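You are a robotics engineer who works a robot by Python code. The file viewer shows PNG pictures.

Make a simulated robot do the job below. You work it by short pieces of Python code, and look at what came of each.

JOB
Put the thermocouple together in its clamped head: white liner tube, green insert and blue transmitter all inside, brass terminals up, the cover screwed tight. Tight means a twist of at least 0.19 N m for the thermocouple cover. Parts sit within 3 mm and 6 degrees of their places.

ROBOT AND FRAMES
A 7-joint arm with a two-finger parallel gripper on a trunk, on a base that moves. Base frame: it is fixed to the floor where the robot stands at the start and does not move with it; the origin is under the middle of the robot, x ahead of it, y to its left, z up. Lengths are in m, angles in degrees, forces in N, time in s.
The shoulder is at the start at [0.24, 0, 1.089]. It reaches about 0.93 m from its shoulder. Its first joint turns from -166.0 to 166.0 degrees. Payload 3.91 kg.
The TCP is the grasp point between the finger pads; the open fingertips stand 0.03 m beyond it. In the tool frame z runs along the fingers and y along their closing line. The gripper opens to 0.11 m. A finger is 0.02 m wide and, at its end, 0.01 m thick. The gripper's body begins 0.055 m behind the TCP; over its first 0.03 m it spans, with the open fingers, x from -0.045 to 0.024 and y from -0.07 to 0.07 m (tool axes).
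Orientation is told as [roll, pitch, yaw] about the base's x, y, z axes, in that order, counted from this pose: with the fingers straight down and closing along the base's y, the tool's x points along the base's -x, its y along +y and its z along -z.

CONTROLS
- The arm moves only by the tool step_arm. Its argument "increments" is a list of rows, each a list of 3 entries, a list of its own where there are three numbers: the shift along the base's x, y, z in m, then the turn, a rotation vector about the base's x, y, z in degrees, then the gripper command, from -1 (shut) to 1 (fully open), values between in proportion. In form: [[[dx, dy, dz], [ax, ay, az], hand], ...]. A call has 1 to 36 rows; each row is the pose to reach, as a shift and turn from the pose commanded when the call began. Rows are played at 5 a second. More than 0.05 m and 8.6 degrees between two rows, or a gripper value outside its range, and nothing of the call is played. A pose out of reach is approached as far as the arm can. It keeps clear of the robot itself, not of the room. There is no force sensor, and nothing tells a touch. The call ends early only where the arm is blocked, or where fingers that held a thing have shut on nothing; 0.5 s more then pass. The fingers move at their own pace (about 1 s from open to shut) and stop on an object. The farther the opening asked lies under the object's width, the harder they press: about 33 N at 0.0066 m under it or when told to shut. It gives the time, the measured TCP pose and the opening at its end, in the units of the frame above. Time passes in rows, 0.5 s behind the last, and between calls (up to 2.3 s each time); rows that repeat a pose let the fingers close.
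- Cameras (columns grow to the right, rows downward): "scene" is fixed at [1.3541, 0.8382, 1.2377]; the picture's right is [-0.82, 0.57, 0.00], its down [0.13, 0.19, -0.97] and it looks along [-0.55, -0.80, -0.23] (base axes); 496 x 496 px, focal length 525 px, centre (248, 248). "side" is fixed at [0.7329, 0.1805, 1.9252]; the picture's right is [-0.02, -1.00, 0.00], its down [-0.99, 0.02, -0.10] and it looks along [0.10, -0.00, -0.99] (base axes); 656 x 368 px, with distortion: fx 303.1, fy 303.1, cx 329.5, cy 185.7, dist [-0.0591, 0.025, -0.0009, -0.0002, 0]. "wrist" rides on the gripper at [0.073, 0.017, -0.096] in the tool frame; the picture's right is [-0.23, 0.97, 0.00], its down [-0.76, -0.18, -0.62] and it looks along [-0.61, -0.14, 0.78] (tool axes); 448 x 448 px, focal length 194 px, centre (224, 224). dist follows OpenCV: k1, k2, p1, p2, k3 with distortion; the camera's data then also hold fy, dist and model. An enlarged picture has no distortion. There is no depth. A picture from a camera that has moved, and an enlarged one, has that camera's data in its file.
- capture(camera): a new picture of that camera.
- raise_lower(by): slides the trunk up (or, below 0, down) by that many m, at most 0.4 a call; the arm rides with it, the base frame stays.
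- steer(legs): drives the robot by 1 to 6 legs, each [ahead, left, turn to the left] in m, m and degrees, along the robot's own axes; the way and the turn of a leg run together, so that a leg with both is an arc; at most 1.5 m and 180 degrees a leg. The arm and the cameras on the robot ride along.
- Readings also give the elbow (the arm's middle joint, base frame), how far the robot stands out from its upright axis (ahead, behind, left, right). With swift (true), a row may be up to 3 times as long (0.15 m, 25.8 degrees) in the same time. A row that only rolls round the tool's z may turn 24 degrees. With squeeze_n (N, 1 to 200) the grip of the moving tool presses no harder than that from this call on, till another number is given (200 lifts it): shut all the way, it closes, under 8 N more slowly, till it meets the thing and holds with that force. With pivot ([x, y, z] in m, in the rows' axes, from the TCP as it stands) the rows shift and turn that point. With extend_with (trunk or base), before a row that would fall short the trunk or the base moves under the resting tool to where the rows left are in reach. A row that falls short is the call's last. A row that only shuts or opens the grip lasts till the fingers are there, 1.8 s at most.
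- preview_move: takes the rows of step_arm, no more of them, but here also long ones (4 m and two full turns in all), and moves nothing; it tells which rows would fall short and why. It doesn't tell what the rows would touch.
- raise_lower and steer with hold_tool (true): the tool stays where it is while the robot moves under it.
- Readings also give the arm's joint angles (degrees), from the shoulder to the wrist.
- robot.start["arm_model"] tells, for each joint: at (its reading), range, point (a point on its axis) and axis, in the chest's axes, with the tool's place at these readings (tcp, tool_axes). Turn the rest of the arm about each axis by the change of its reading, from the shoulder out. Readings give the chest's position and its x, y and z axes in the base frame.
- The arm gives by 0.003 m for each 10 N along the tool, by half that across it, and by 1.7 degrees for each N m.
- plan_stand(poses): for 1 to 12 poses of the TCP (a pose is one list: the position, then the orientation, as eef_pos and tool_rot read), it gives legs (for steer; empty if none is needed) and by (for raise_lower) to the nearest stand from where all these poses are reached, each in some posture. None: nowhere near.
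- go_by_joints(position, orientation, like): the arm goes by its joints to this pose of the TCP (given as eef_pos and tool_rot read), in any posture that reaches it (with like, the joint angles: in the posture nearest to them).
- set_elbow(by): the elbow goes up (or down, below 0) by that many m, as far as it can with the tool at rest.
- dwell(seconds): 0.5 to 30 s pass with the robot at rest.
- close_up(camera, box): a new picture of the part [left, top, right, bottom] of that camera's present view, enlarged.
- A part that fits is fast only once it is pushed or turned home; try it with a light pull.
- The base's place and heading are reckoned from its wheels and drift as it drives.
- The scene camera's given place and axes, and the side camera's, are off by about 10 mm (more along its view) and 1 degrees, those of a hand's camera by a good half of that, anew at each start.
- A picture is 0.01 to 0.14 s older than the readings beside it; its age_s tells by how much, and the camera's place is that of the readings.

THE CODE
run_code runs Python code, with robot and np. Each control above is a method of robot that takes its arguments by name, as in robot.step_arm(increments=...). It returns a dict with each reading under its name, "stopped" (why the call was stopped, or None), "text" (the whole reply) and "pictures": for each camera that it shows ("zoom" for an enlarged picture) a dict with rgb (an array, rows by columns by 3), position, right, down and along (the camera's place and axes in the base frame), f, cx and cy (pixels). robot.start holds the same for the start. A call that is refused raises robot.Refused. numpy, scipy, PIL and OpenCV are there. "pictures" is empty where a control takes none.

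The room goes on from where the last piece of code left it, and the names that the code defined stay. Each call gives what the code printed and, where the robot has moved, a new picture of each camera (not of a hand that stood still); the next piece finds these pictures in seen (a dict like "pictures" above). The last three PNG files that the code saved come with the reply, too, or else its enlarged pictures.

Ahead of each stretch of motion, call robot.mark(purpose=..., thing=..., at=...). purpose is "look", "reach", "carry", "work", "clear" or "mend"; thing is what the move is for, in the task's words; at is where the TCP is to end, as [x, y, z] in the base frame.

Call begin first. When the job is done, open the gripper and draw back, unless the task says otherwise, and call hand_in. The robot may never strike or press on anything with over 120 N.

Request:
begin()

```text
The code runs in /workdir/runs/start0.
clock: 0.0
eef_pos: [0.4488, 0.1717, 1.2109]
tool_rot: [0.0, -0.1, 0.0]
finger_gap: 0.1101
joint angles: [36.6, 118.4, -45.8, 119.4, -41.4, 107.5, -77.5]
elbow: [0.4993, -0.1638, 1.2819]
trunk travel left (down, up): [-0.604, 0.078]
robot x, y, heading: [0.0027, -0.0011, -0.0]
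stands out: [0.573, 0.34, 0.34, 0.34]
chest position: [0.1407, -0.0002, 1.089]
chest axes: [[1.0, 0.0, 0.0], [0.0, 1.0, 0.0], [0.0, 0.0, 1.0]]
at 0 s; pictures: scene, wrist, side
```

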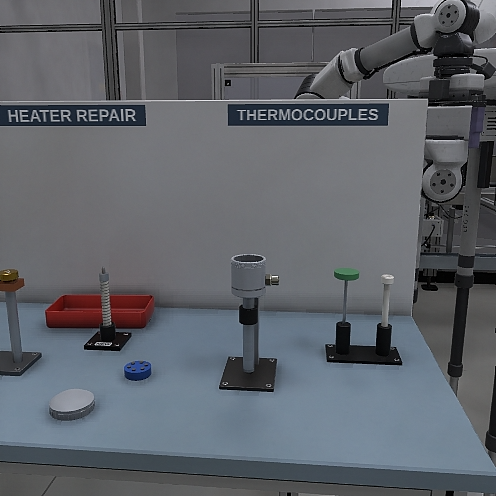

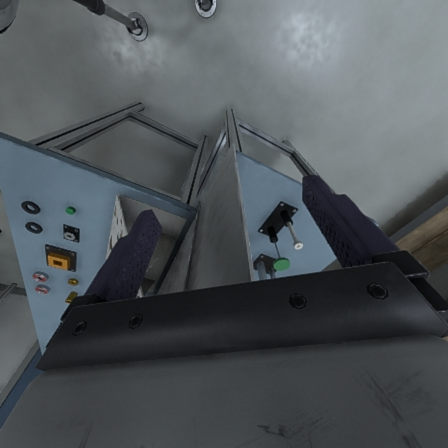

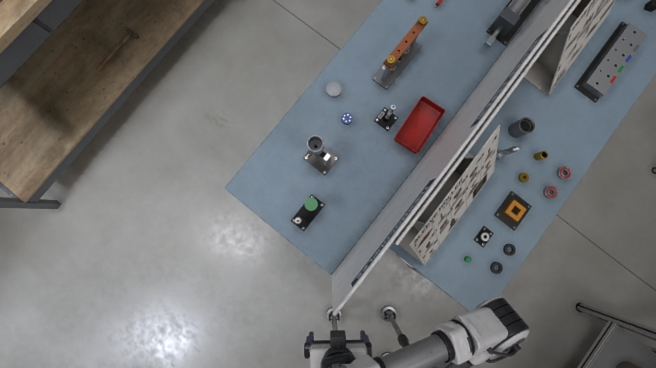

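```python
import numpy as np, cv2, os
from PIL import Image
print(robot.start.keys())
print(robot.start['text'])
print(robot.start['arm_model'])
for k,p in robot.start['pictures'].items():
    print(k,{a:b for a,b in p.items() if a!='rgb'})
def zoom(cam,box,name):
    r=robot.close_up(camera=cam,box=box)
    p=r['pictures']['zoom']
    Image.fromarray(p['rgb']).save(name+'.png')
    print(name,p['rgb'].shape,{a:b for a,b in p.items() if a!='rgb'})
    return p
z1=zoom('scene',[205,240,365,400],'z1')
z2=zoom('scene',[310,255,420,375],'z2')
z3=zoom('side',[270,70,400,240],'z3')
```

```text
dict_keys(['stopped', 'text', 'clock', 'eef_pos', 'tool_rot', 'finger_gap', 'joint angles', 'elbow', 'trunk travel left (down, up)', 'robot x, y, heading', 'stands out', 'chest position', 'chest axes', 'pictures', 'arm_model'])
clock: 0.0
eef_pos: [0.4488, 0.1717, 1.2109]
tool_rot: [0.0, -0.1, 0.0]
finger_gap: 0.1101
joint angles: [36.6, 118.4, -45.8, 119.4, -41.4, 107.5, -77.5]
elbow: [0.4993, -0.1638, 1.2819]
trunk travel left (down, up): [-0.604, 0.078]
robot x, y, heading: [0.0027, -0.0011, -0.0]
stands out: [0.573, 0.34, 0.34, 0.34]
chest position: [0.1407, -0.0002, 1.089]
chest axes: [[1.0, 0.0, 0.0], [0.0, 1.0, 0.0], [0.0, 0.0, 1.0]]
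{'at': [36.64, 118.4, -45.79, 119.42, -41.39, 107.49, -77.53], 'range': [[-164.0, 164.0], [-66.0, 124.0], [-147.0, 147.0], [2.0, 147.0], [-164.0, 164.0], [-115.0, 115.0], [-172.0, 172.0]], 'point': [[0.1, 0.0, 0.1], [0.1, 0.0, 0.0], [0.1762, -0.0567, 0.0514], [0.3598, -0.1617, 0.1929], [0.3606, -0.0572, 0.2528], [0.3101, 0.1708, 0.3264], [0.3101, 0.1708, 0.2564]], 'axis': [[0.0, 0.0, -1.0], [-0.5967, -0.8024, 0.0], [0.7059, -0.5249, 0.4756], [-0.6897, -0.3562, 0.6305], [-0.206, 0.9312, 0.3007], [-0.9764, -0.216, -0.0002], [0.0001, 0.0002, -1.0]], 'slides': [False, False, False, False, False, False, False], 'tcp': [0.3102, 0.1708, 0.1214], 'tool_axes': [[-1.0, 0.0, -0.0001], [0.0, 1.0, 0.0002], [0.0001, 0.0002, -1.0]]}
scene {'position': array([1.3541, 0.8382, 1.2377]), 'right': array([-0.8247,  0.5655,  0.    ]), 'down': array([ 0.1295,  0.1888, -0.9734]), 'along': array([-0.5505, -0.8028, -0.229 ]), 'f': 524.8, 'cx': 248.0, 'cy': 248.0, 'age_s': 0.067}
wrist {'position': array([0.3775, 0.1871, 1.3071]), 'right': array([ 2.273e-01,  9.739e-01, -5.000e-04]), 'down': array([ 0.7621, -0.1776,  0.6226]), 'along': array([ 0.6062, -0.1418, -0.7826]), 'f': 194.4, 'cx': 224.0, 'cy': 224.0, 'age_s': 0.028}
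side {'position': array([0.7329, 0.1805, 1.9252]), 'right': array([-0.0183, -0.9998,  0.    ]), 'down': array([-0.9944,  0.0182, -0.1038]), 'along': array([ 0.1038, -0.0019, -0.9946]), 'f': 303.1, 'cx': 329.5, 'cy': 185.7, 'fy': 303.1, 'dist': array([-0.0591,  0.025 , -0.0009, -0.0002,  0.    ]), 'model': 'radial', 'age_s': 0.101}
z1 (496, 496, 3) {'position': array([1.3541, 0.8382, 1.2377]), 'right': array([-0.8247,  0.5655,  0.    ]), 'down': array([ 0.1295,  0.1888, -0.9734]), 'along': array([-0.5505, -0.8028, -0.229 ]), 'f': 1627.0, 'cx': 133.3, 'cy': 24.8, 'age_s': 0.067}
z2 (496, 496, 3) {'position': array([1.3541, 0.8382, 1.2377]), 'right': array([-0.8247,  0.5655,  0.    ]), 'down': array([ 0.1295,  0.1888, -0.9734]), 'along': array([-0.5505, -0.8028, -0.229 ]), 'f': 2169.3, 'cx': -235.6, 'cy': -28.9, 'age_s': 0.067}
z3 (373, 656, 3) {'position': array([0.7329, 0.1805, 1.9252]), 'right': array([-0.0183, -0.9998,  0.    ]), 'down': array([-0.9944,  0.0182, -0.1038]), 'along': array([ 0.1038, -0.0019, -0.9946]), 'f': 659.3, 'cx': 315.7, 'cy': 254.1, 'age_s': 0.101}
at 0 s; pictures: z1.png, z2.png, z3.png
```

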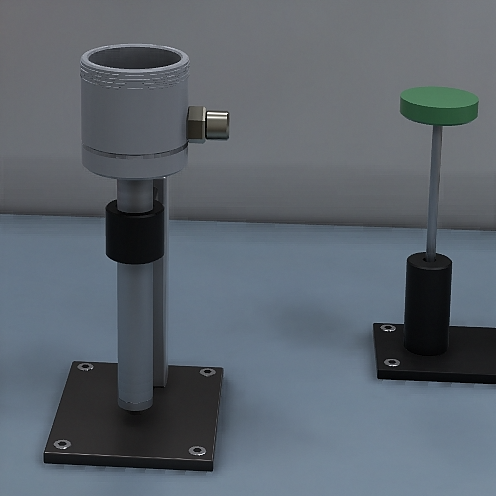

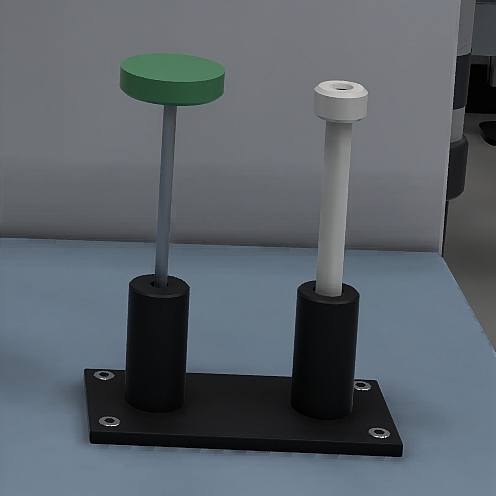

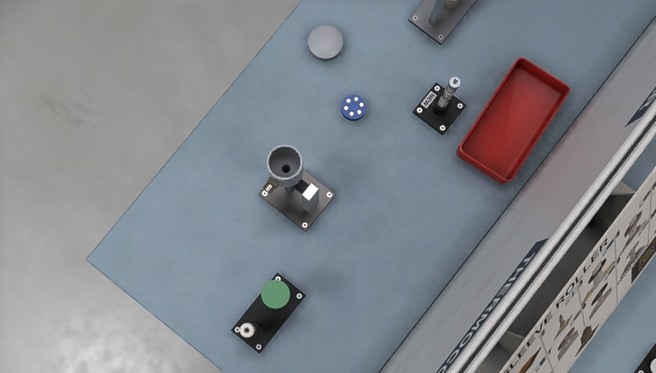

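```python
z4=zoom('scene',[40,335,165,435],'z4')
z5=zoom('side',[315,75,365,131],'z5')
z6=zoom('side',[285,128,345,180],'z6')
```

```text
z4 (496, 496, 3) {'position': array([1.3541, 0.8382, 1.2377]), 'right': array([-0.8247,  0.5655,  0.    ]), 'down': array([ 0.1295,  0.1888, -0.9734]), 'along': array([-0.5505, -0.8028, -0.229 ]), 'f': 2082.5, 'cx': 825.3, 'cy': -295.6, 'age_s': 0.067}
z5 (373, 656, 3) {'position': array([0.7329, 0.1805, 1.9252]), 'right': array([-0.0183, -0.9998,  0.    ]), 'down': array([-0.9944,  0.0182, -0.1038]), 'along': array([ 0.1038, -0.0019, -0.9946]), 'f': 1993.4, 'cx': 258.2, 'cy': 733.2, 'age_s': 0.101}
z6 (373, 656, 3) {'position': array([0.7329, 0.1805, 1.9252]), 'right': array([-0.0183, -0.9998,  0.    ]), 'down': array([-0.9944,  0.0182, -0.1038]), 'along': array([ 0.1038, -0.0019, -0.9946]), 'f': 2166.2, 'cx': 432.1, 'cy': 413.6, 'age_s': 0.101}
at 0 s; pictures: z4.png, z5.png, z6.png
```

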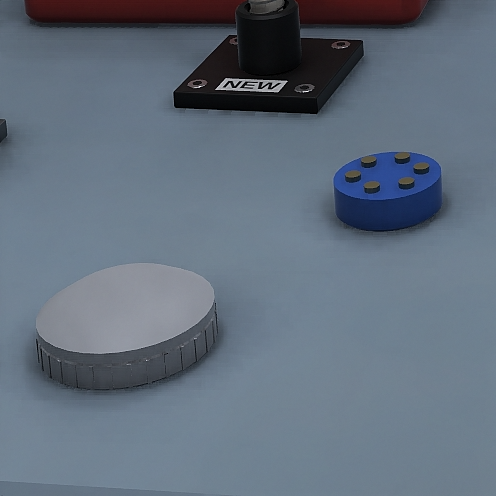

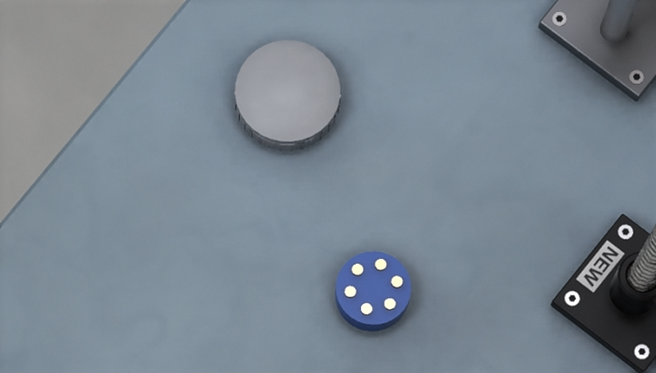

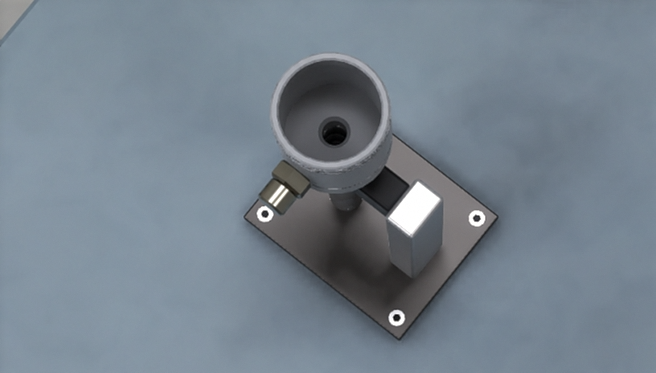

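```python
z7=zoom('side',[280,186,340,238],'z7')
z8=zoom('scene',[110,345,170,395],'z8')
z9=zoom('scene',[215,245,298,328],'z9')
```

```text
z7 (373, 656, 3) {'position': array([0.7329, 0.1805, 1.9252]), 'right': array([-0.0183, -0.9998,  0.    ]), 'down': array([-0.9944,  0.0182, -0.1038]), 'along': array([ 0.1038, -0.0019, -0.9946]), 'f': 2166.2, 'cx': 467.7, 'cy': -2.5, 'age_s': 0.101}
z8 (496, 496, 3) {'position': array([1.3541, 0.8382, 1.2377]), 'right': array([-0.8247,  0.5655,  0.    ]), 'down': array([ 0.1295,  0.1888, -0.9734]), 'along': array([-0.5505, -0.8028, -0.229 ]), 'f': 4338.6, 'cx': 1140.8, 'cy': -760.5, 'age_s': 0.067}
z9 (496, 496, 3) {'position': array([1.3541, 0.8382, 1.2377]), 'right': array([-0.8247,  0.5655,  0.    ]), 'down': array([ 0.1295,  0.1888, -0.9734]), 'along': array([-0.5505, -0.8028, -0.229 ]), 'f': 3136.3, 'cx': 197.2, 'cy': 17.9, 'age_s': 0.067}
at 0 s; pictures: z7.png, z8.png, z9.png
```

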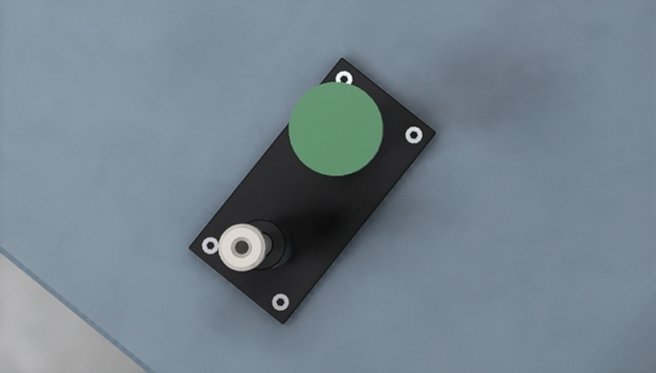

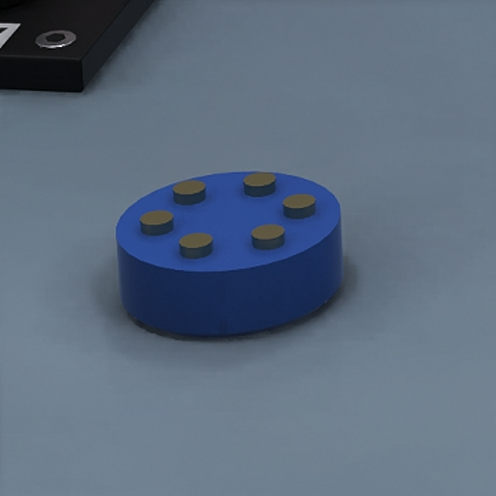

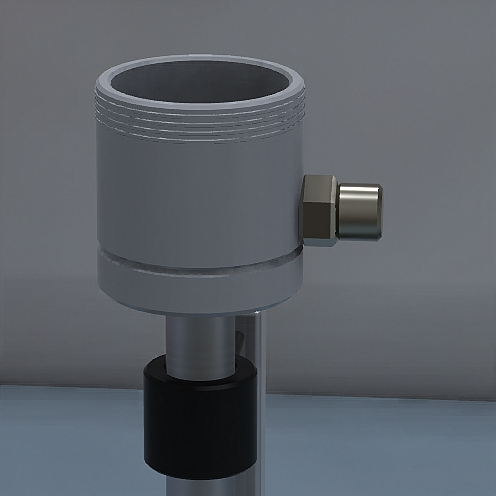

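```python
def ray(p,u,v):
    d=p['along']+p['right']*(u-p['cx'])/p['f']+p['down']*(v-p['cy'])/p['f']
    return np.array(p['position']),d/np.linalg.norm(d)
def tri(*rs):
    A=np.zeros((3,3));b=np.zeros(3)
    for o,d in rs:
        M=np.eye(3)-np.outer(d,d);A+=M;b+=M@o
    x=np.linalg.solve(A,b)
    return x,[round(float(np.linalg.norm(np.cross(x-o,d))),4) for o,d in rs]
def onz(p,u,v,z):
    o,d=ray(p,u,v);return o+d*(z-o[2])/d[2]
def proj(p,X):
    X=np.asarray(X)-p['position']
    z=X@p['along']
    return np.stack([p['cx']+p['f']*(X@p['right'])/z,p['cy']+p['f']*(X@p['down'])/z],-1)
np.set_printoptions(precision=4,suppress=True,linewidth=150)
pts={
'head top':(ray(z9,200,81),ray(z6,331,112)),
'green top':(ray(z2,172,68),ray(z7,336,129)),
'liner top':(ray(z2,341,87),ray(z7,241.5,247)),
'blue top':(ray(z8,229,220),ray(z5,373,287)),
'cover top':(ray(z4,126,308),ray(z5,288,91)),
'hp screw FL':(ray(z1,62,444),ray(z6,331,112)),
'hp screw FR':(ray(z1,198,451),ray(z6,265,214)),
'hp screw BR':(ray(z1,207,372),ray(z6,397,318)),
'hp screw BL':(ray(z1,85,367),ray(z6,477,218)),
'st FL':(ray(z2,108,422),ray(z7,344,78)),
'st BL':(ray(z2,104,375),ray(z7,414,135)),
'st BR':(ray(z2,362,386),ray(z7,280,302)),
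'st FR':(ray(z2,379,433),ray(z7,210,245)),
}
for k,r in pts.items(): print(k,*tri(*r))
def size(p,X,px): return px*((X-p['position'])@p['along'])/p['f']
print('head OD',size(z9,tri(*pts['head top'])[0],210),size(z6,tri(*pts['head top'])[0],120),'ID',size(z9,tri(*pts['head top'])[0],180),size(z6,tri(*pts['head top'])[0],102))
print('green',size(z2,tri(*pts['green top'])[0],105),size(z7,tri(*pts['green top'])[0],94))
print('liner',size(z2,tri(*pts['liner top'])[0],54),size(z7,tri(*pts['liner top'])[0],47))
print('blue',size(z5,tri(*pts['blue top'])[0],74))
print('cover',size(z5,tri(*pts['cover top'])[0],105))
```

```text
head top [0.9426 0.2235 1.0496] [0.0091, 0.0091]
green top [0.7658 0.2437 1.0054] [0.0114, 0.0114]
liner top [0.7168 0.2858 0.999 ] [0.012, 0.012]
blue top [1.0771 0.1161 0.8736] [0.0087, 0.0087]
cover top [1.19   0.1587 0.8719] [0.0074, 0.0074]
hp screw FL [0.9884 0.2308 0.8679] [0.0081, 0.0081]
hp screw FR [0.9369 0.2662 0.8643] [0.0103, 0.0103]
hp screw BR [0.8832 0.2016 0.8655] [0.0105, 0.0105]
hp screw BL [0.9324 0.1605 0.8658] [0.0101, 0.0101]
st FL [0.7969 0.2478 0.865 ] [0.0114, 0.0114]
st BL [0.768  0.2141 0.8658] [0.0117, 0.0117]
st BR [0.6884 0.2818 0.8649] [0.0127, 0.0127]
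st FR [0.7169 0.3153 0.8645] [0.0122, 0.0122]
head OD 0.05109437841558644 0.049447184949261765 ID 0.04379518149907409 0.0420301072068725
green 0.04134974326506942 0.039842818406748234
liner 0.021131805118466653 0.019946539500339356
blue 0.04015666643890097
cover 0.057683573783764625
at 0 s; pictures: none, as the robot has not moved
```

```python
za=zoom('scene',[248,0,496,248],'za')
zb=zoom('scene',[248,248,496,496],'zb')
zc=zoom('side',[270,230,550,368],'zc')
```

```text
za (496, 496, 3) {'position': array([1.3541, 0.8382, 1.2377]), 'right': array([-0.8247,  0.5655,  0.    ]), 'down': array([ 0.1295,  0.1888, -0.9734]), 'along': array([-0.5505, -0.8028, -0.229 ]), 'f': 1049.6, 'cx': 0.0, 'cy': 496.0, 'age_s': 0.067}
zb (496, 496, 3) {'position': array([1.3541, 0.8382, 1.2377]), 'right': array([-0.8247,  0.5655,  0.    ]), 'down': array([ 0.1295,  0.1888, -0.9734]), 'along': array([-0.5505, -0.8028, -0.229 ]), 'f': 1049.6, 'cx': 0.0, 'cy': 0.0, 'age_s': 0.067}
zc (373, 656, 3) {'position': array([0.7329, 0.1805, 1.9252]), 'right': array([-0.0183, -0.9998,  0.    ]), 'down': array([-0.9944,  0.0182, -0.1038]), 'along': array([ 0.1038, -0.0019, -0.9946]), 'f': 687.1, 'cx': 137.6, 'cy': -67.7, 'age_s': 0.101}
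at 0 s; pictures: za.png, zb.png, zc.png
```

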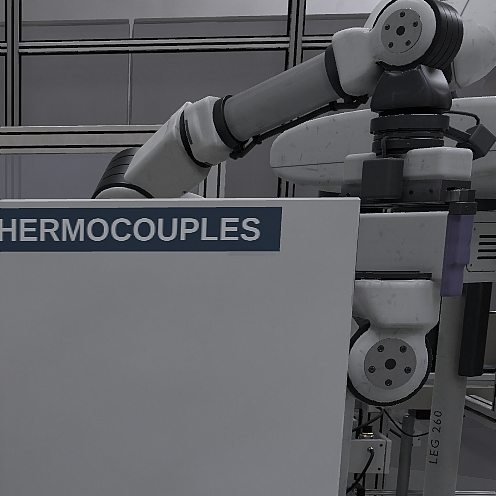

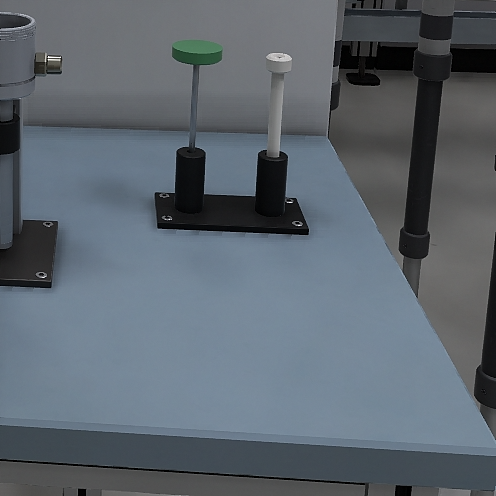

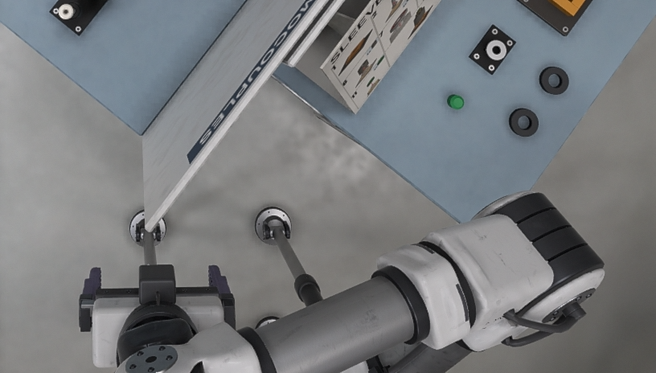

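```python
zd=zoom('side',[0,0,656,368],'zd')
w0=robot.capture(camera='wrist')['pictures']['wrist']
Image.fromarray(w0['rgb']).resize((896,896),Image.LANCZOS).save('w0.png')
ze=zoom('wrist',[240,195,320,285],'ze')
```

```text
zd (373, 656, 3) {'position': array([0.7329, 0.1805, 1.9252]), 'right': array([-0.0183, -0.9998,  0.    ]), 'down': array([-0.9944,  0.0182, -0.1038]), 'along': array([ 0.1038, -0.0019, -0.9946]), 'f': 292.5, 'cx': 329.2, 'cy': 187.5, 'age_s': 0.101}
ze (448, 448, 3) {'position': array([0.3775, 0.1871, 1.3071]), 'right': array([ 0.2273,  0.9739, -0.0005]), 'down': array([ 0.7621, -0.1776,  0.6226]), 'along': array([ 0.6062, -0.1418, -0.7826]), 'f': 967.7, 'cx': -54.8, 'cy': 144.4, 'age_s': 0.028}
at 0 s; pictures: zd.png, w0.png, ze.png
```

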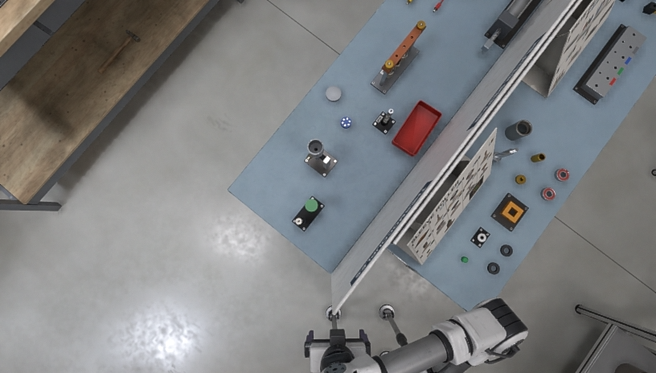

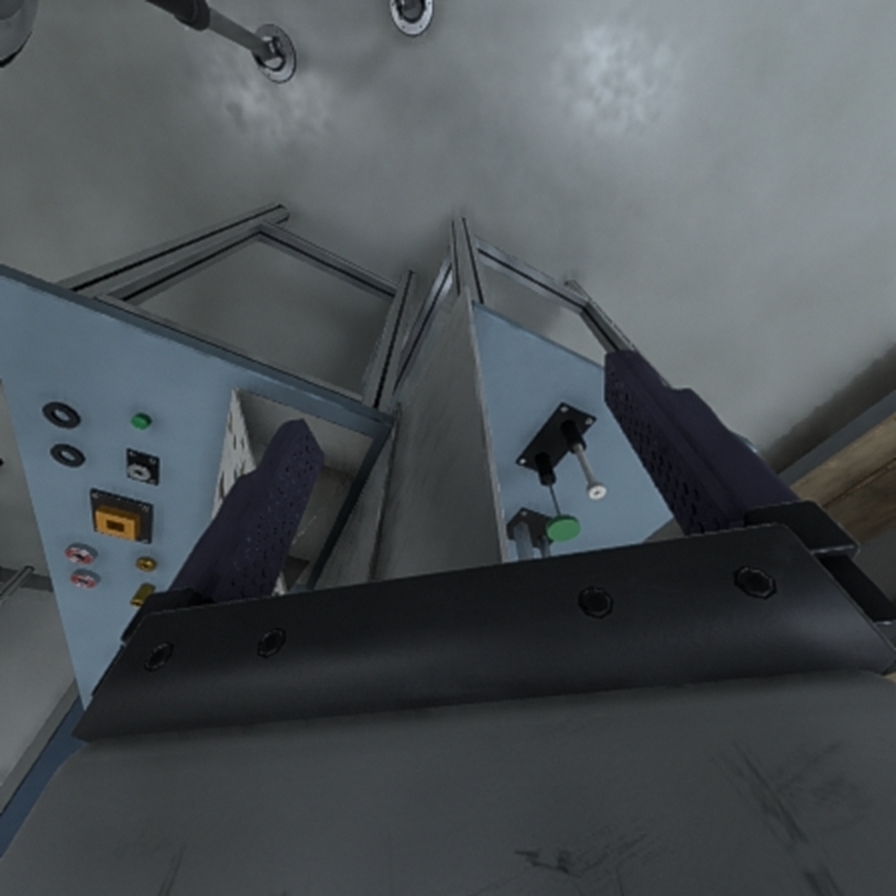

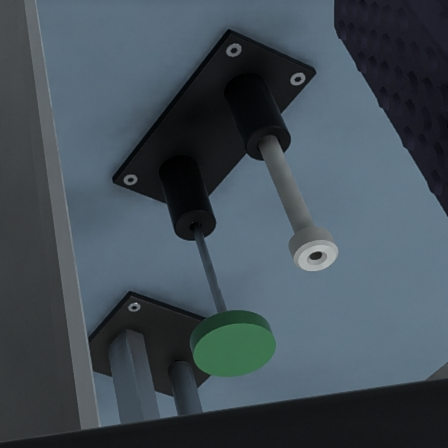

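```python
from scipy.optimize import least_squares
from scipy.spatial.transform import Rotation as Rot
def corr(p,c):
    q=dict(p);R=Rot.from_rotvec(c[3:6]).as_matrix()
    q['position']=p['position']+c[:3]
    for k in('right','down','along'): q[k]=R@p[k]
    return q
obs0=[
('head',0,z9,200,81),('head',1,z6,331,112),
('green',0,z2,172,68),('green',1,z7,336,129),('green',2,ze,234,349),
('liner',0,z2,341,87),('liner',1,z7,241.5,247),('liner',2,ze,316,256),
('blue',0,z8,229,220),('blue',1,z5,373,287),
('cover',0,z4,126,308),('cover',1,z5,288,91),
('hFR',0,z1,198,451),('hFR',1,z6,265,214),
('hBR',0,z1,207,372),('hBR',1,z6,397,318),('hBR',2,ze,134,307),
('hBL',0,z1,85,367),('hBL',1,z6,477,218),
('sFL',0,z2,108,422),('sFL',1,z7,344,78),
('sBL',0,z2,104,375),('sBL',1,z7,414,135),('sBL',2,ze,130,180),
('sBR',0,z2,362,386),('sBR',1,z7,280,302),('sBR',2,ze,233.5,50),
('sFR',0,z2,379,433),('sFR',1,z7,210,245),('sFR',2,ze,297.5,78.5),
('ptop',0,za,360,199),('ptop',1,zc,146,229),
('pbot',0,zb,327,136),('pbot',1,zc,141,135),('pbot',2,w0,236,151),
]
names=sorted({o[0] for o in obs0})
X0=np.array([tri(*[ray(o[2],o[3],o[4]) for o in obs0 if o[0]==n])[0] for n in names])
def res(x):
    C=x[:18].reshape(3,6);P=dict(zip(names,x[18:].reshape(-1,3)))
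    r=[]
    for n,c,p,u,v in obs0: r+=list((proj(corr(p,C[c]),P[n])-[u,v])/1.0)
    for i,s in enumerate([1,1,.6]): r+=list(C[i,:3]/(0.008*s))+list(C[i,3:]/np.radians(.7*s))
    zs=[P[n][2] for n in('hFR','hBR','hBL','sFL','sBL','sBR','sFR')]
    r+=list((np.array(zs)-np.mean(zs))/0.0003)
    return np.array(r)
s=least_squares(res,np.r_[np.zeros(18),X0.ravel()])
C0=s.x[:18].reshape(3,6);P0=dict(zip(names,s.x[18:].reshape(-1,3)))
print(s.cost);print(C0[:,:3],np.degrees(C0[:,3:]))
for n in names: print(n,P0[n])
zt=P0['pbot'][2]
sd=corr(zd,C0[1])
for n,uv in dict(corner=(228,190),edge=(383,0),other=(468,311),other2=(391,252)).items(): print(n,onz(sd,*uv,zt))
print('wood foot',onz(sd,61,207,0),onz(sd,222,0,0.1),onz(sd,55,0,0.9))
print('frame right',onz(sd,577,308,0))
```

```text
7.195861961293255
[[ 0.0008 -0.0055 -0.0043]
 [ 0.0028  0.0031  0.0023]
 [-0.0013  0.0009  0.0007]] [[ 0.2193 -0.3693  0.965 ]
 [ 0.0827  0.2108  0.1876]
 [ 0.2731  0.1642 -0.186 ]]
blue [1.0873 0.117  0.865 ]
cover [1.2    0.1616 0.8648]
green [0.7736 0.241  0.9966]
hBL [0.9417 0.1595 0.8568]
hBR [0.8917 0.2003 0.8568]
hFR [0.9451 0.2659 0.8568]
head [0.9522 0.2238 1.0408]
liner [0.7237 0.2823 0.9907]
pbot [0.5303 0.1824 0.8488]
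ptop [0.527  0.18   1.2703]
sBL [0.7758 0.211  0.8569]
sBR [0.6951 0.2778 0.8568]
sFL [0.8045 0.2453 0.8568]
sFR [0.7233 0.3118 0.8568]
corner [0.8407 0.5585 0.8488]
edge [ 1.5874 -0.0408  0.8488]
other [ 0.3959 -0.303   0.8488]
other2 [ 0.606  -0.037   0.8488]
wood foot [ 0.8275  1.9518 -0.    ] [2.1961 0.8842 0.1   ] [1.567  1.2089 0.9   ]
frame right [ 0.1367 -1.3789  0.    ]
at 0 s; pictures: none, as the robot has not moved
```

```python
def zoomq(cam,box):
    return robot.close_up(camera=cam,box=[float(b) for b in box])['pictures']['zoom']
def show(p,name,box=None,k=3,grid=20,gain=1.0,marks=(),curves=()):
    im=p['rgb'] if isinstance(p,dict) else p
    if box is None: box=[0,0,im.shape[1],im.shape[0]]
    l,t,r,b=[int(round(x)) for x in box]
    l=max(l,0);t=max(t,0);r=min(r,im.shape[1]);b=min(b,im.shape[0])
    c=cv2.resize(np.clip(im[t:b,l:r].astype(np.float32)*gain,0,255).astype(np.uint8),None,fx=k,fy=k,interpolation=cv2.INTER_CUBIC)
    c=np.ascontiguousarray(c)
    if grid:
        for x in range((l//grid+1)*grid,r,grid):
            cv2.line(c,(int((x-l)*k),0),(int((x-l)*k),8),(255,255,0),1);cv2.putText(c,str(x),(int((x-l)*k)-12,20),0,0.35,(255,255,0),1)
        for y in range((t//grid+1)*grid,b,grid):
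            cv2.line(c,(0,int((y-t)*k)),(8,int((y-t)*k)),(255,255,0),1);cv2.putText(c,str(y),(10,int((y-t)*k)+4),0,0.35,(255,255,0),1)
    for u,v in marks:
        cv2.drawMarker(c,(int(round((u-l)*k)),int(round((v-t)*k))),(255,0,0),cv2.MARKER_CROSS,9,1)
    for cu in curves:
        for u,v in cu: cv2.circle(c,(int(round((u-l)*k-.5)),int(round((v-t)*k-.5))),1,(255,40,40),-1)
    if name: Image.fromarray(c).save(name+'.png')
    return c
show(z6,'a',[250,40,420,220],k=5,grid=10,gain=1.6)
show(z7,'b',[200,205,310,290],k=8,grid=10)
zl=zoomq('scene',[325,262,408,345])
show(zl,'c',k=2,gain=1.5)
```

```text
at 0 s; pictures: a.png, b.png, c.png
```

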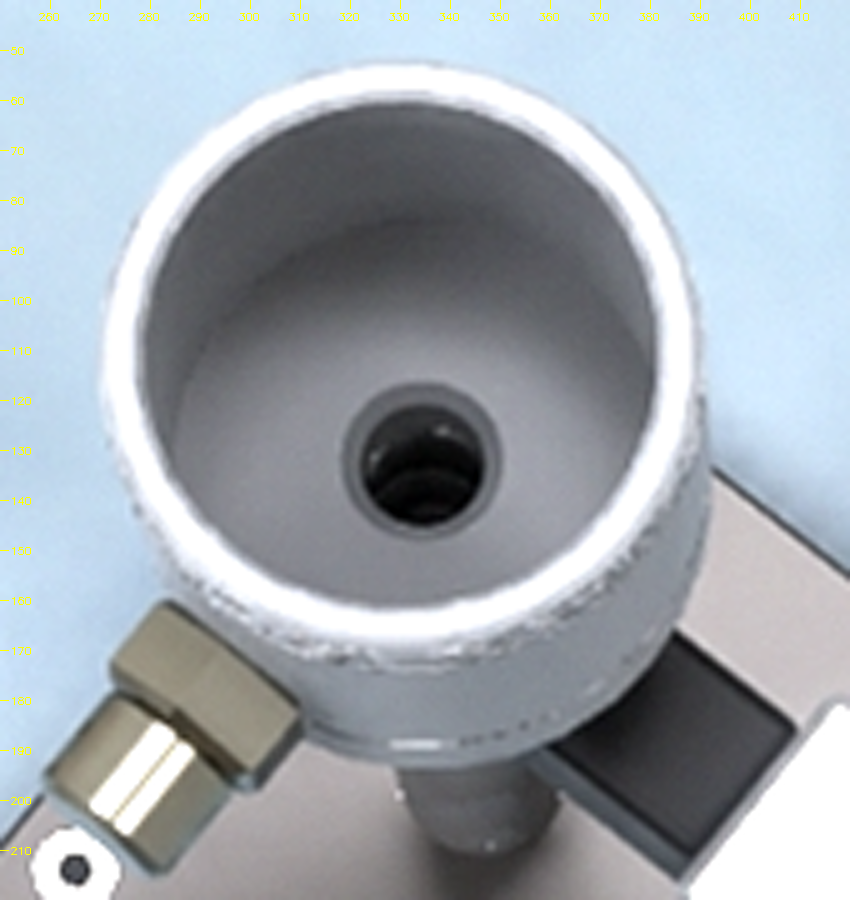

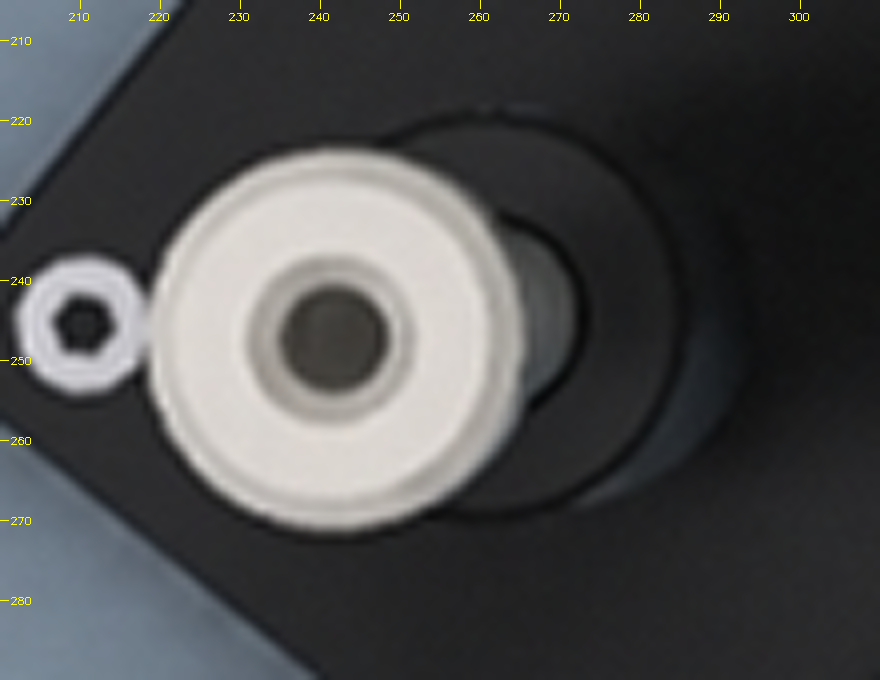

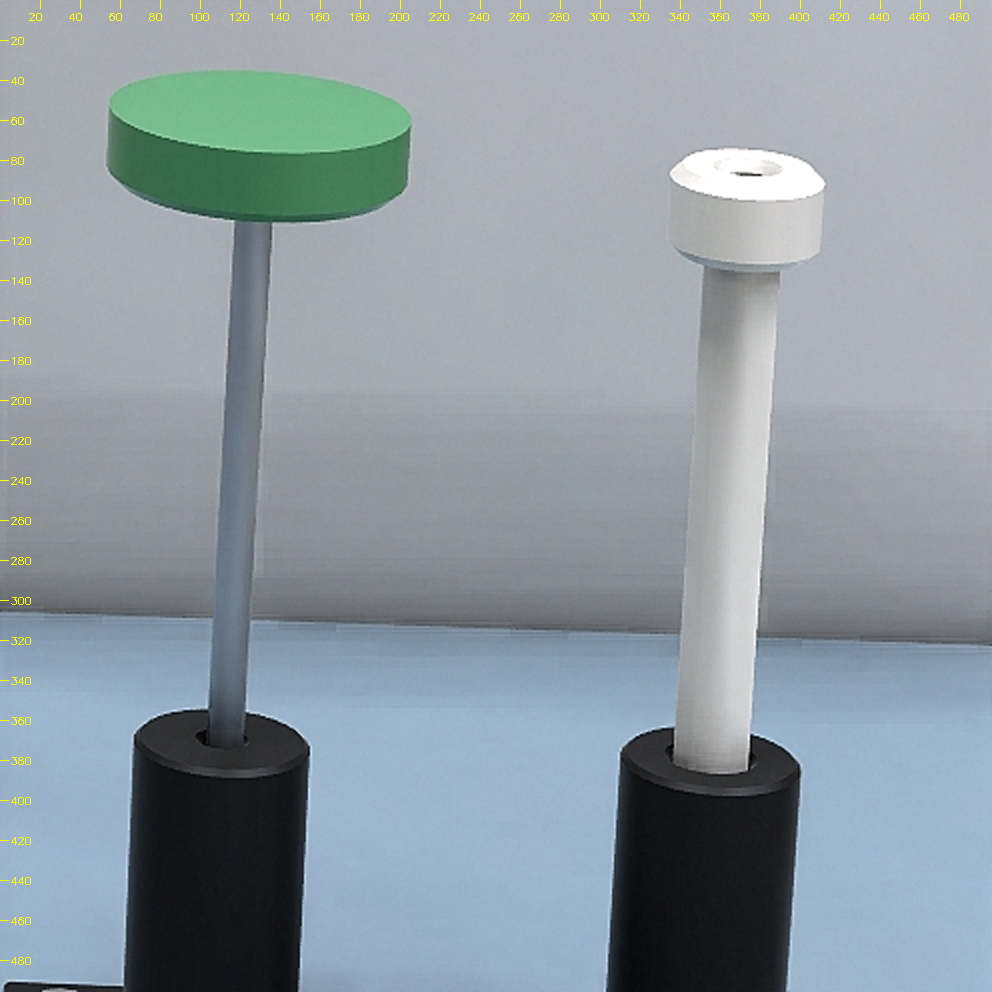

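```python
am=robot.start['arm_model']
AX=np.array(am['axis']);AX/=np.linalg.norm(AX,axis=1)[:,None];PT=np.array(am['point']);Q0=np.array(am['at']);RG=np.array(am['range'])
RD=np.diag([-1.,1,-1])
def Rtool(rpy): return Rot.from_euler('xyz',rpy,degrees=True).as_matrix()@RD
def fk(q):
    R=np.eye(3);t=np.zeros(3);el=None
    for i in range(7):
        if i==3: el=R@PT[3]+t
        Ri=Rot.from_rotvec(AX[i]*np.radians(q[i]-Q0[i])).as_matrix()
        t=t+R@(PT[i]-Ri@PT[i]);R=R@Ri
    return R@np.array(am['tcp'])+t,R@np.array(am['tool_axes']).T,el
def ik(pos,yaw,stand,cz,q0):
    Rb=Rot.from_euler('z',stand[2],degrees=True).as_matrix()
    ch=np.array([stand[0],stand[1],cz])+Rb@[0.139,0,0]
    p=Rb.T@(np.array(pos)-ch);R=Rb.T@Rtool([0,0,yaw])
    def r(q):
        a,b,_=fk(q);return np.r_[(a-p)*1000,np.degrees(Rot.from_matrix(b@R.T).as_rotvec())*3,(q-q0)*0.01]
    s=least_squares(r,np.clip(q0,RG[:,0]+3.1,RG[:,1]-3.1),bounds=(RG[:,0]+3,RG[:,1]-3))
    return s.x,np.linalg.norm(s.fun[:6]),ch+Rb@fk(s.x)[2]
tg=[('liner',[.724,.282,1.01]),('liner up',[.724,.282,1.12]),('head hi',[.952,.224,1.215]),('head',[.952,.224,1.06]),('blue',[1.087,.117,.882]),('cover',[1.2,.162,.882])]
for stand in([0.98,1.0,-90],[0.95,0.99,-85]):
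  for cz in(1.089,1.15):
    print(stand,cz);q=Q0.copy()
    for n,p in tg:
        q,e,el=ik(p,-50,stand,cz,q);print('  ',n,q.round(0),round(e,2),el.round(2))
print(robot.plan_stand(poses=[p+[0,0,-60] for n,p in tg])['text'])
```

```text
[0.98, 1.0, -90] 1.089
   liner [  75.   97.  -78.  103.  -90.   99. -169.] 83.66 [0.64 0.64 1.14]
   liner up [  72.   98.  -63.   94.  -84.  112. -169.] 89.44 [0.65 0.62 1.15]
   head hi [  46.  113.  -66.   78.  -73.  112. -169.] 36.92 [0.77 0.51 1.24]
   head [  46.   93.  -67.   91.  -87.  112. -169.] 18.16 [0.74 0.49 1.12]
   blue [  24.   92.  -94.   70.  -90.   85. -169.] 22.85 [0.86 0.42 1.1 ]
   cover [  14.   92.  -93.   67.  -87.   88. -166.] 0.0 [0.93 0.4  1.1 ]
[0.98, 1.0, -90] 1.15
   liner [  77.  107.  -95.  108.  -90.   80. -169.] 78.72 [0.65 0.65 1.25]
   liner up [  71.   92.  -67.   98.  -90.  112. -169.] 85.82 [0.65 0.62 1.18]
   head hi [  46.  105.  -66.   84.  -77.  112. -169.] 26.79 [0.76 0.5  1.26]
   head [  48.   90.  -73.   95.  -90.  106. -169.] 16.85 [0.73 0.5  1.16]
   blue [  23.   90. -101.   69.  -90.   78. -169.] 22.55 [0.87 0.42 1.15]
   cover [  13.   89.  -99.   66.  -87.   81. -167.] 0.0 [0.93 0.4  1.14]
[0.95, 0.99, -85] 1.089
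   liner [  80.   95.  -76.  104.  -90.  103. -169.] 78.86 [0.63 0.63 1.13]
   liner up [  77.   98.  -63.   96.  -83.  112. -169.] 84.12 [0.64 0.61 1.16]
   head hi [  51.  113.  -66.   79.  -71.  112. -169.] 31.56 [0.76 0.5  1.24]
   head [  51.   94.  -67.   92.  -86.  112. -169.] 12.36 [0.73 0.48 1.12]
   blue [  29.   92.  -93.   70.  -90.   86. -169.] 18.13 [0.86 0.41 1.1 ]
   cover [  18.   91.  -92.   69.  -88.   88. -164.] 0.0 [0.92 0.39 1.1 ]
[0.95, 0.99, -85] 1.15
   liner [  82.  105.  -93.  109.  -90.   83. -169.] 74.65 [0.64 0.64 1.24]
   liner up [  77.   92.  -67.  100.  -88.  112. -169.] 80.45 [0.64 0.61 1.18]
   head hi [  51.  106.  -67.   85.  -76.  112. -169.] 21.2 [0.75 0.49 1.26]
   head [  53.   89.  -72.   96.  -90.  108. -169.] 11.26 [0.73 0.49 1.16]
   blue [  28.   90. -100.   70.  -90.   79. -169.] 18.0 [0.86 0.41 1.14]
   cover [  18.   89.  -99.   68.  -88.   82. -165.] 0.0 [0.93 0.39 1.14]
legs: [[0.45, 0.675, 0.0], [0.0, 0.0, -30.0]]
by: 0.0
at 0 s; pictures: scene, wrist, side
```

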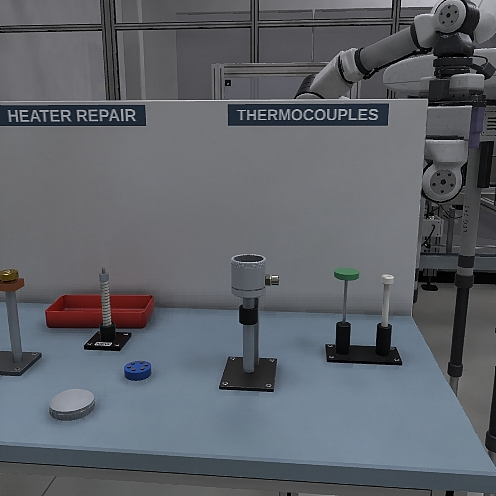

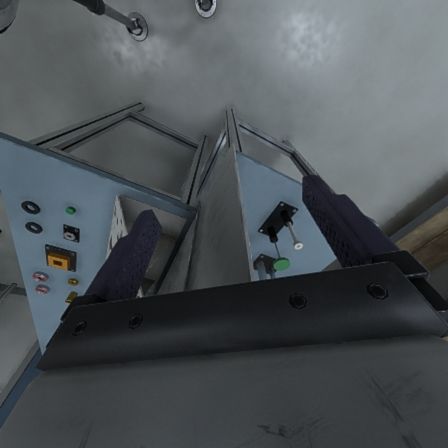

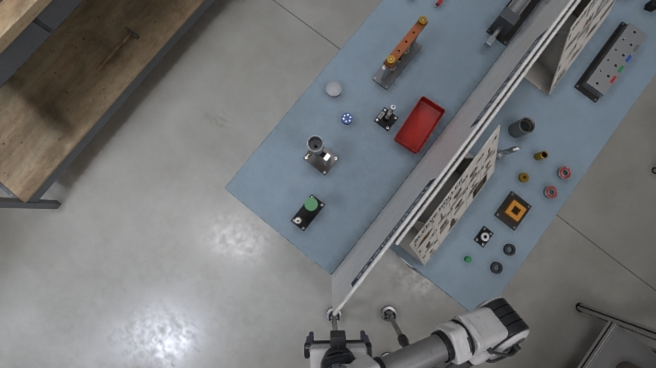

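```python
T=np.array([0.78,-0.626]);T/=np.linalg.norm(T);N=np.array([-T[1],T[0]])
def leg_between(a,b):
    th=np.radians(b[2]-a[2]);h=np.radians(a[2])
    d=np.array([[np.cos(h),np.sin(h)],[-np.sin(h),np.cos(h)]])@(np.array(b[:2])-a[:2])
    V=np.eye(2) if abs(th)<1e-6 else np.array([[np.sin(th),-(1-np.cos(th))],[1-np.cos(th),np.sin(th)]])/th
    return [*np.linalg.solve(V,d),np.degrees(th)]
def roll(legs,p=(0,0,0)):
    p=np.array(p,float);out=[]
    for l in legs:
        for i in range(100):
            h=np.radians(p[2]+l[2]/200);p=p+np.r_[np.cos(h)*l[0]-np.sin(h)*l[1],np.sin(h)*l[0]+np.cos(h)*l[1],l[2]]/100;out.append(p)
    return np.array(out)
def seg(a,b,n=80): return np.linspace(a,b,n)
pe=np.array([.527,.18]);co=np.array([.8407,.5585]);oc=np.array([.396,-.303])
part=seg(pe,pe+T*1.0)
bench=np.vstack([seg(pe,co),seg(co,co+T),seg(oc,[.62,-.02]),seg(oc,oc+T),part])
def clear(path):
    m=dict(circ=9,sq=9,elbow=9,hand=9,fore=9)
    for p in path[3:]:
        h=np.radians(p[2]);R=np.array([[np.cos(h),np.sin(h)],[-np.sin(h),np.cos(h)]])
        b=(bench-p[:2])@R.T;q=(part-p[:2])@R.T
        m['circ']=min(m['circ'],np.linalg.norm(b,axis=1).min()-.34)
        m['sq']=min(m['sq'],np.abs(b).max(1).min()-.34)
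        m['elbow']=min(m['elbow'],np.linalg.norm(q-[.5,-.164],axis=1).min()-.08)
        m['hand']=min(m['hand'],(np.abs(q-[.449,.172])-[.046,.085]).max(1).min())
        m['fore']=min(m['fore'],min(np.linalg.norm(q-f,axis=1).min() for f in seg([.5,-.164],[.47,0.0],6))-.06)
    return {k:round(v,3) for k,v in m.items()}
goal=[0.62,0.885,-55]
for mid in([-0.12,0.33,0],[-0.14,0.36,0],[-0.13,0.40,0],[-0.14,0.45,0]):
    legs=[leg_between([0,0,0],mid),leg_between(mid,goal)]
    print(mid,np.round(legs,3).tolist(),clear(roll(legs)))
for yaw in(-100,-129):
    q=Q0.copy()
    for n,p in tg:
        q,e,el=ik(p,yaw,goal,1.16,q);print(yaw,n,q.round(0),round(e,2),el.round(2),'t,n',round(el[:2]@T,2),round(el[:2]@N,2))
```

```text
[-0.12, 0.33, 0] [[-0.12, 0.33, 0.0], [0.416, 0.867, -55.0]] {'circ': np.float64(0.054), 'sq': np.float64(0.054), 'elbow': np.float64(0.023), 'hand': np.float64(0.037), 'fore': np.float64(0.043)}
[-0.14, 0.36, 0] [[-0.14, 0.36, 0.0], [0.449, 0.849, -55.0]] {'circ': np.float64(0.054), 'sq': np.float64(0.054), 'elbow': np.float64(0.049), 'hand': np.float64(0.038), 'fore': np.float64(0.058)}
[-0.13, 0.4, 0] [[-0.13, 0.4, 0.0], [0.459, 0.807, -55.0]] {'circ': np.float64(0.054), 'sq': np.float64(0.054), 'elbow': np.float64(0.052), 'hand': np.float64(0.037), 'fore': np.float64(0.05)}
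[-0.14, 0.45, 0] [[-0.14, 0.45, 0.0], [0.492, 0.766, -55.0]] {'circ': np.float64(0.054), 'sq': np.float64(0.054), 'elbow': np.float64(0.048), 'hand': np.float64(0.038), 'fore': np.float64(0.048)}
-100 liner [ 101.   94.  -84.  122.  -83.   93. -114.] 0.0 [0.44 0.51 1.19] t,n 0.03 0.68
-100 liner up [ 100.  102.  -71.  116.  -71.  101. -115.] 0.0 [0.45 0.51 1.25] t,n 0.04 0.68
-100 head hi [  61.  114.  -75.   88.  -66.  105. -102.] 0.0 [0.64 0.38 1.32] t,n 0.26 0.7
-100 head [ 64. 103. -86. 100. -76.  92. -98.] 0.0 [0.62 0.37 1.24] t,n 0.25 0.67
-100 blue [  34.   87.  -98.   58.  -88.   82. -111.] 0.0 [0.8  0.33 1.14] t,n 0.42 0.76
-100 cover [  17.   86.  -97.   45.  -88.   82. -107.] 0.0 [0.9  0.36 1.13] t,n 0.48 0.84
-129 liner [101.  96. -85. 122. -82.  91. -85.] 0.0 [0.44 0.51 1.2 ] t,n 0.03 0.68
-129 liner up [100. 104. -72. 116. -70.  99. -86.] 0.0 [0.46 0.51 1.26] t,n 0.03 0.69
-129 head hi [ 62. 115. -76.  88. -64. 103. -74.] 0.0 [0.64 0.39 1.32] t,n 0.26 0.7
-129 head [ 64. 104. -87. 100. -75.  91. -69.] 0.0 [0.62 0.37 1.25] t,n 0.25 0.67
-129 blue [ 34.  88. -99.  58. -87.  81. -82.] 0.0 [0.8  0.33 1.14] t,n 0.42 0.76
-129 cover [ 17.  87. -98.  45. -86.  82. -78.] 0.0 [0.9  0.36 1.14] t,n 0.48 0.84
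at 0 s; pictures: none, as the robot has not moved
```

```python
mid=[-0.16,0.38,0]
legs=[[float(x) for x in l] for l in (leg_between([0,0,0],mid),leg_between(mid,goal))]
print(legs,clear(roll(legs)))
robot.mark(purpose='reach',thing='white liner tube',at=[1.018,0.616,1.281])
r=robot.raise_lower(by=0.07);print(r['text'])
r=robot.steer(legs=legs);print(r['text'],r['stopped'])
```

```text
[[-0.16, 0.38, 0.0], [0.47678148121353525, 0.839985766793226, -55.0]] {'circ': np.float64(0.054), 'sq': np.float64(0.054), 'elbow': np.float64(0.07), 'hand': np.float64(0.038), 'fore': np.float64(0.062)}
clock: 1.4
eef_pos: [0.451, 0.1711, 1.2794]
tool_rot: [0.0, -0.1, 0.0]
finger_gap: 0.1101
joint angles: [36.7, 118.5, -45.8, 119.3, -41.3, 107.5, -77.6]
elbow: [0.5012, -0.161, 1.3538]
trunk travel left (down, up): [-0.674, 0.008]
robot x, y, heading: [0.0027, -0.0011, -0.0]
stands out: [0.573, 0.34, 0.34, 0.34]
chest position: [0.1402, 0.0011, 1.1589]
chest axes: [[1.0, 0.0, -0.0003], [0.0, 1.0, 0.0], [0.0003, 0.0, 1.0]]
clock: 11.3
eef_pos: [1.0173, 0.6149, 1.2806]
tool_rot: [0.1, -0.1, -55.7]
finger_gap: 0.1101
joint angles: [36.7, 118.5, -45.7, 119.3, -41.3, 107.6, -77.6]
elbow: [0.7735, 0.3846, 1.3494]
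trunk travel left (down, up): [-0.674, 0.009]
robot x, y, heading: [0.6225, 0.8894, -55.6]
stands out: [0.573, 0.34, 0.34, 0.34]
chest position: [0.7011, 0.7756, 1.1596]
chest axes: [[0.564, -0.8258, -0.0005], [0.8258, 0.564, -0.0002], [0.0004, -0.0003, 1.0]]
cut short: leg 2 None
at 11 s; pictures: scene, wrist, side
```

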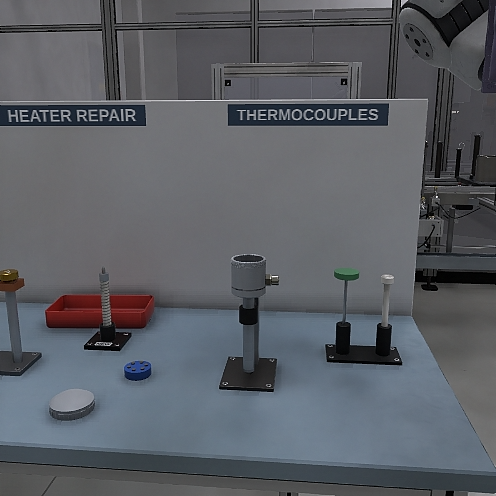

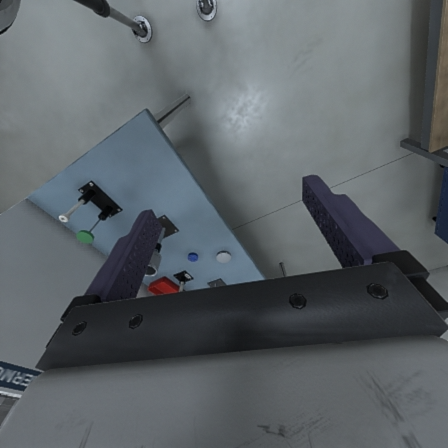

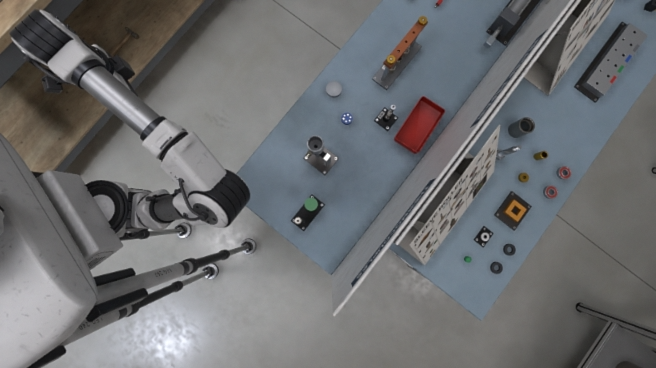

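```python
R1=r
w1=seen['wrist'];print({a:b for a,b in w1.items() if a!='rgb'})
w1a=zoomq('wrist',[52,175,127,250]);w1b=zoomq('wrist',[140,210,240,310])
show(w1a,'a',k=2,gain=1.3);show(w1b,'b',k=2,gain=1.3)
s1=zoomq('side',[270,70,400,240])
d=np.abs(s1['rgb'].astype(int)-z3['rgb']).max(2);print('changed px in fixed view',(d>60).sum())
```

```text
{'position': array([0.9901, 0.684 , 1.377 ]), 'right': array([0.9313, 0.3641, 0.0003]), 'down': array([ 0.2847, -0.7289,  0.6226]), 'along': array([ 0.2269, -0.5798, -0.7825]), 'f': 194.4, 'cx': 224.0, 'cy': 224.0, 'age_s': 0.033}
changed px in fixed view 9813
at 11 s; pictures: a.png, b.png
```

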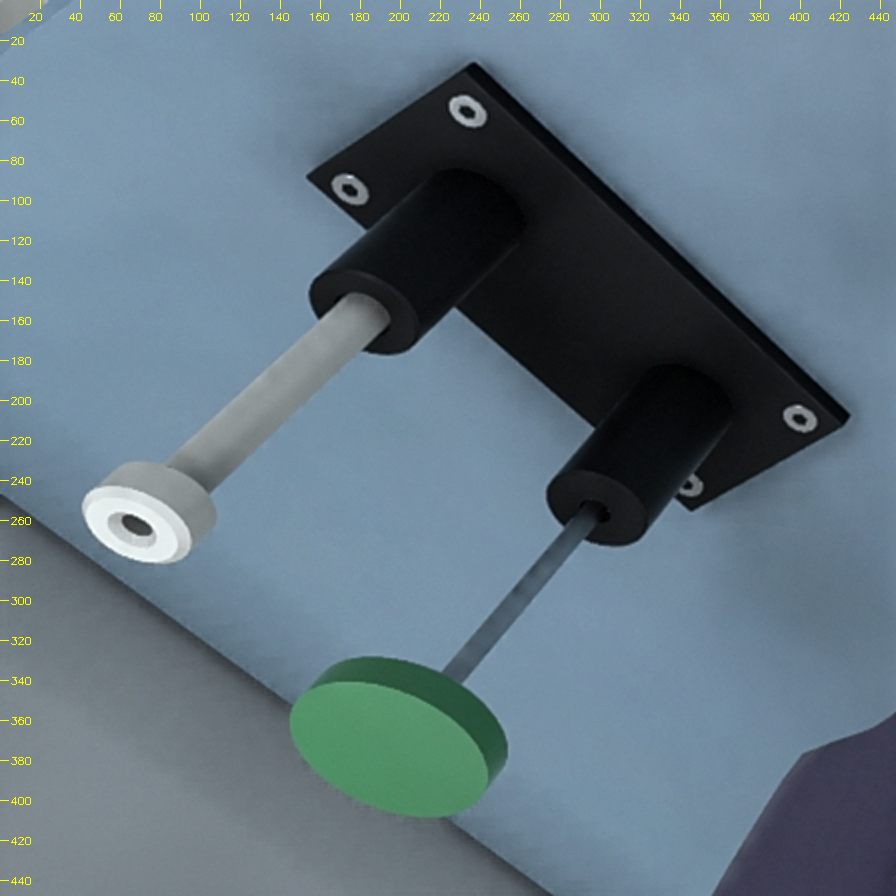

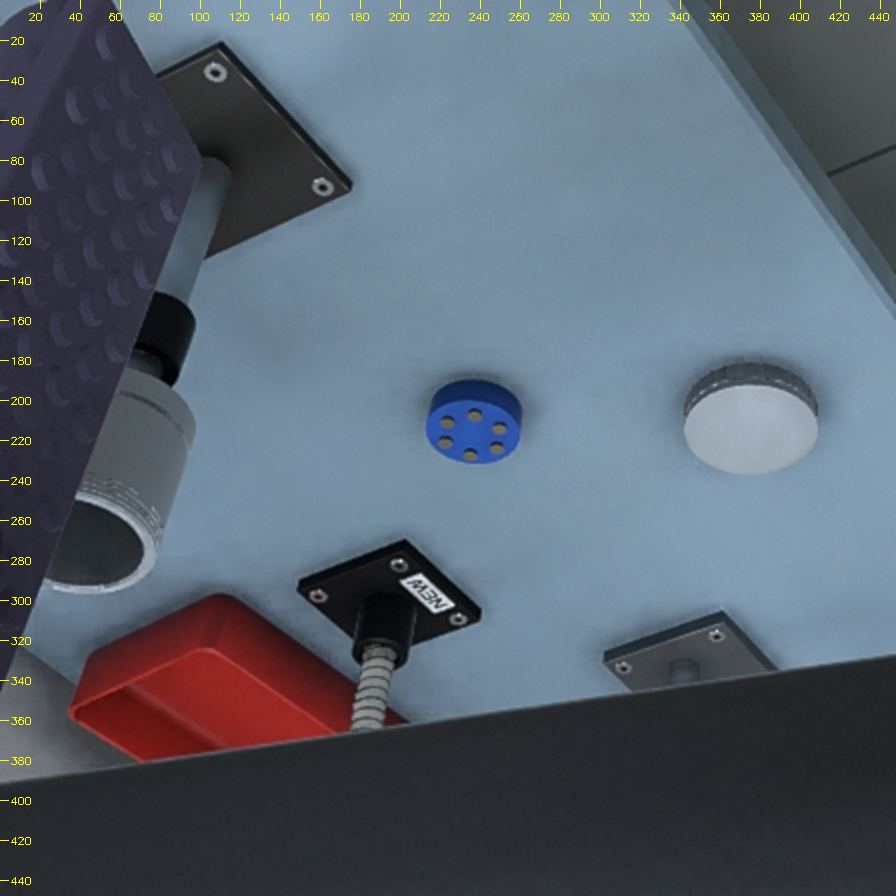

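```python
fa=zoomq('wrist',[60,195,180,315]);fb=zoomq('wrist',[290,160,410,280])
show(fa,'a',k=2,gain=2.2);show(fb,'b',k=2,gain=2.2)
show(za,'c',[400,140,496,320],k=5,gain=1.6,grid=10)
ys,xs=np.nonzero(d>60);print(np.percentile(xs,[1,50,99]),np.percentile(ys,[1,50,99]))
```

```text
[  1.  90. 183.] [225. 290. 370.]
at 11 s; pictures: a.png, b.png, c.png
```

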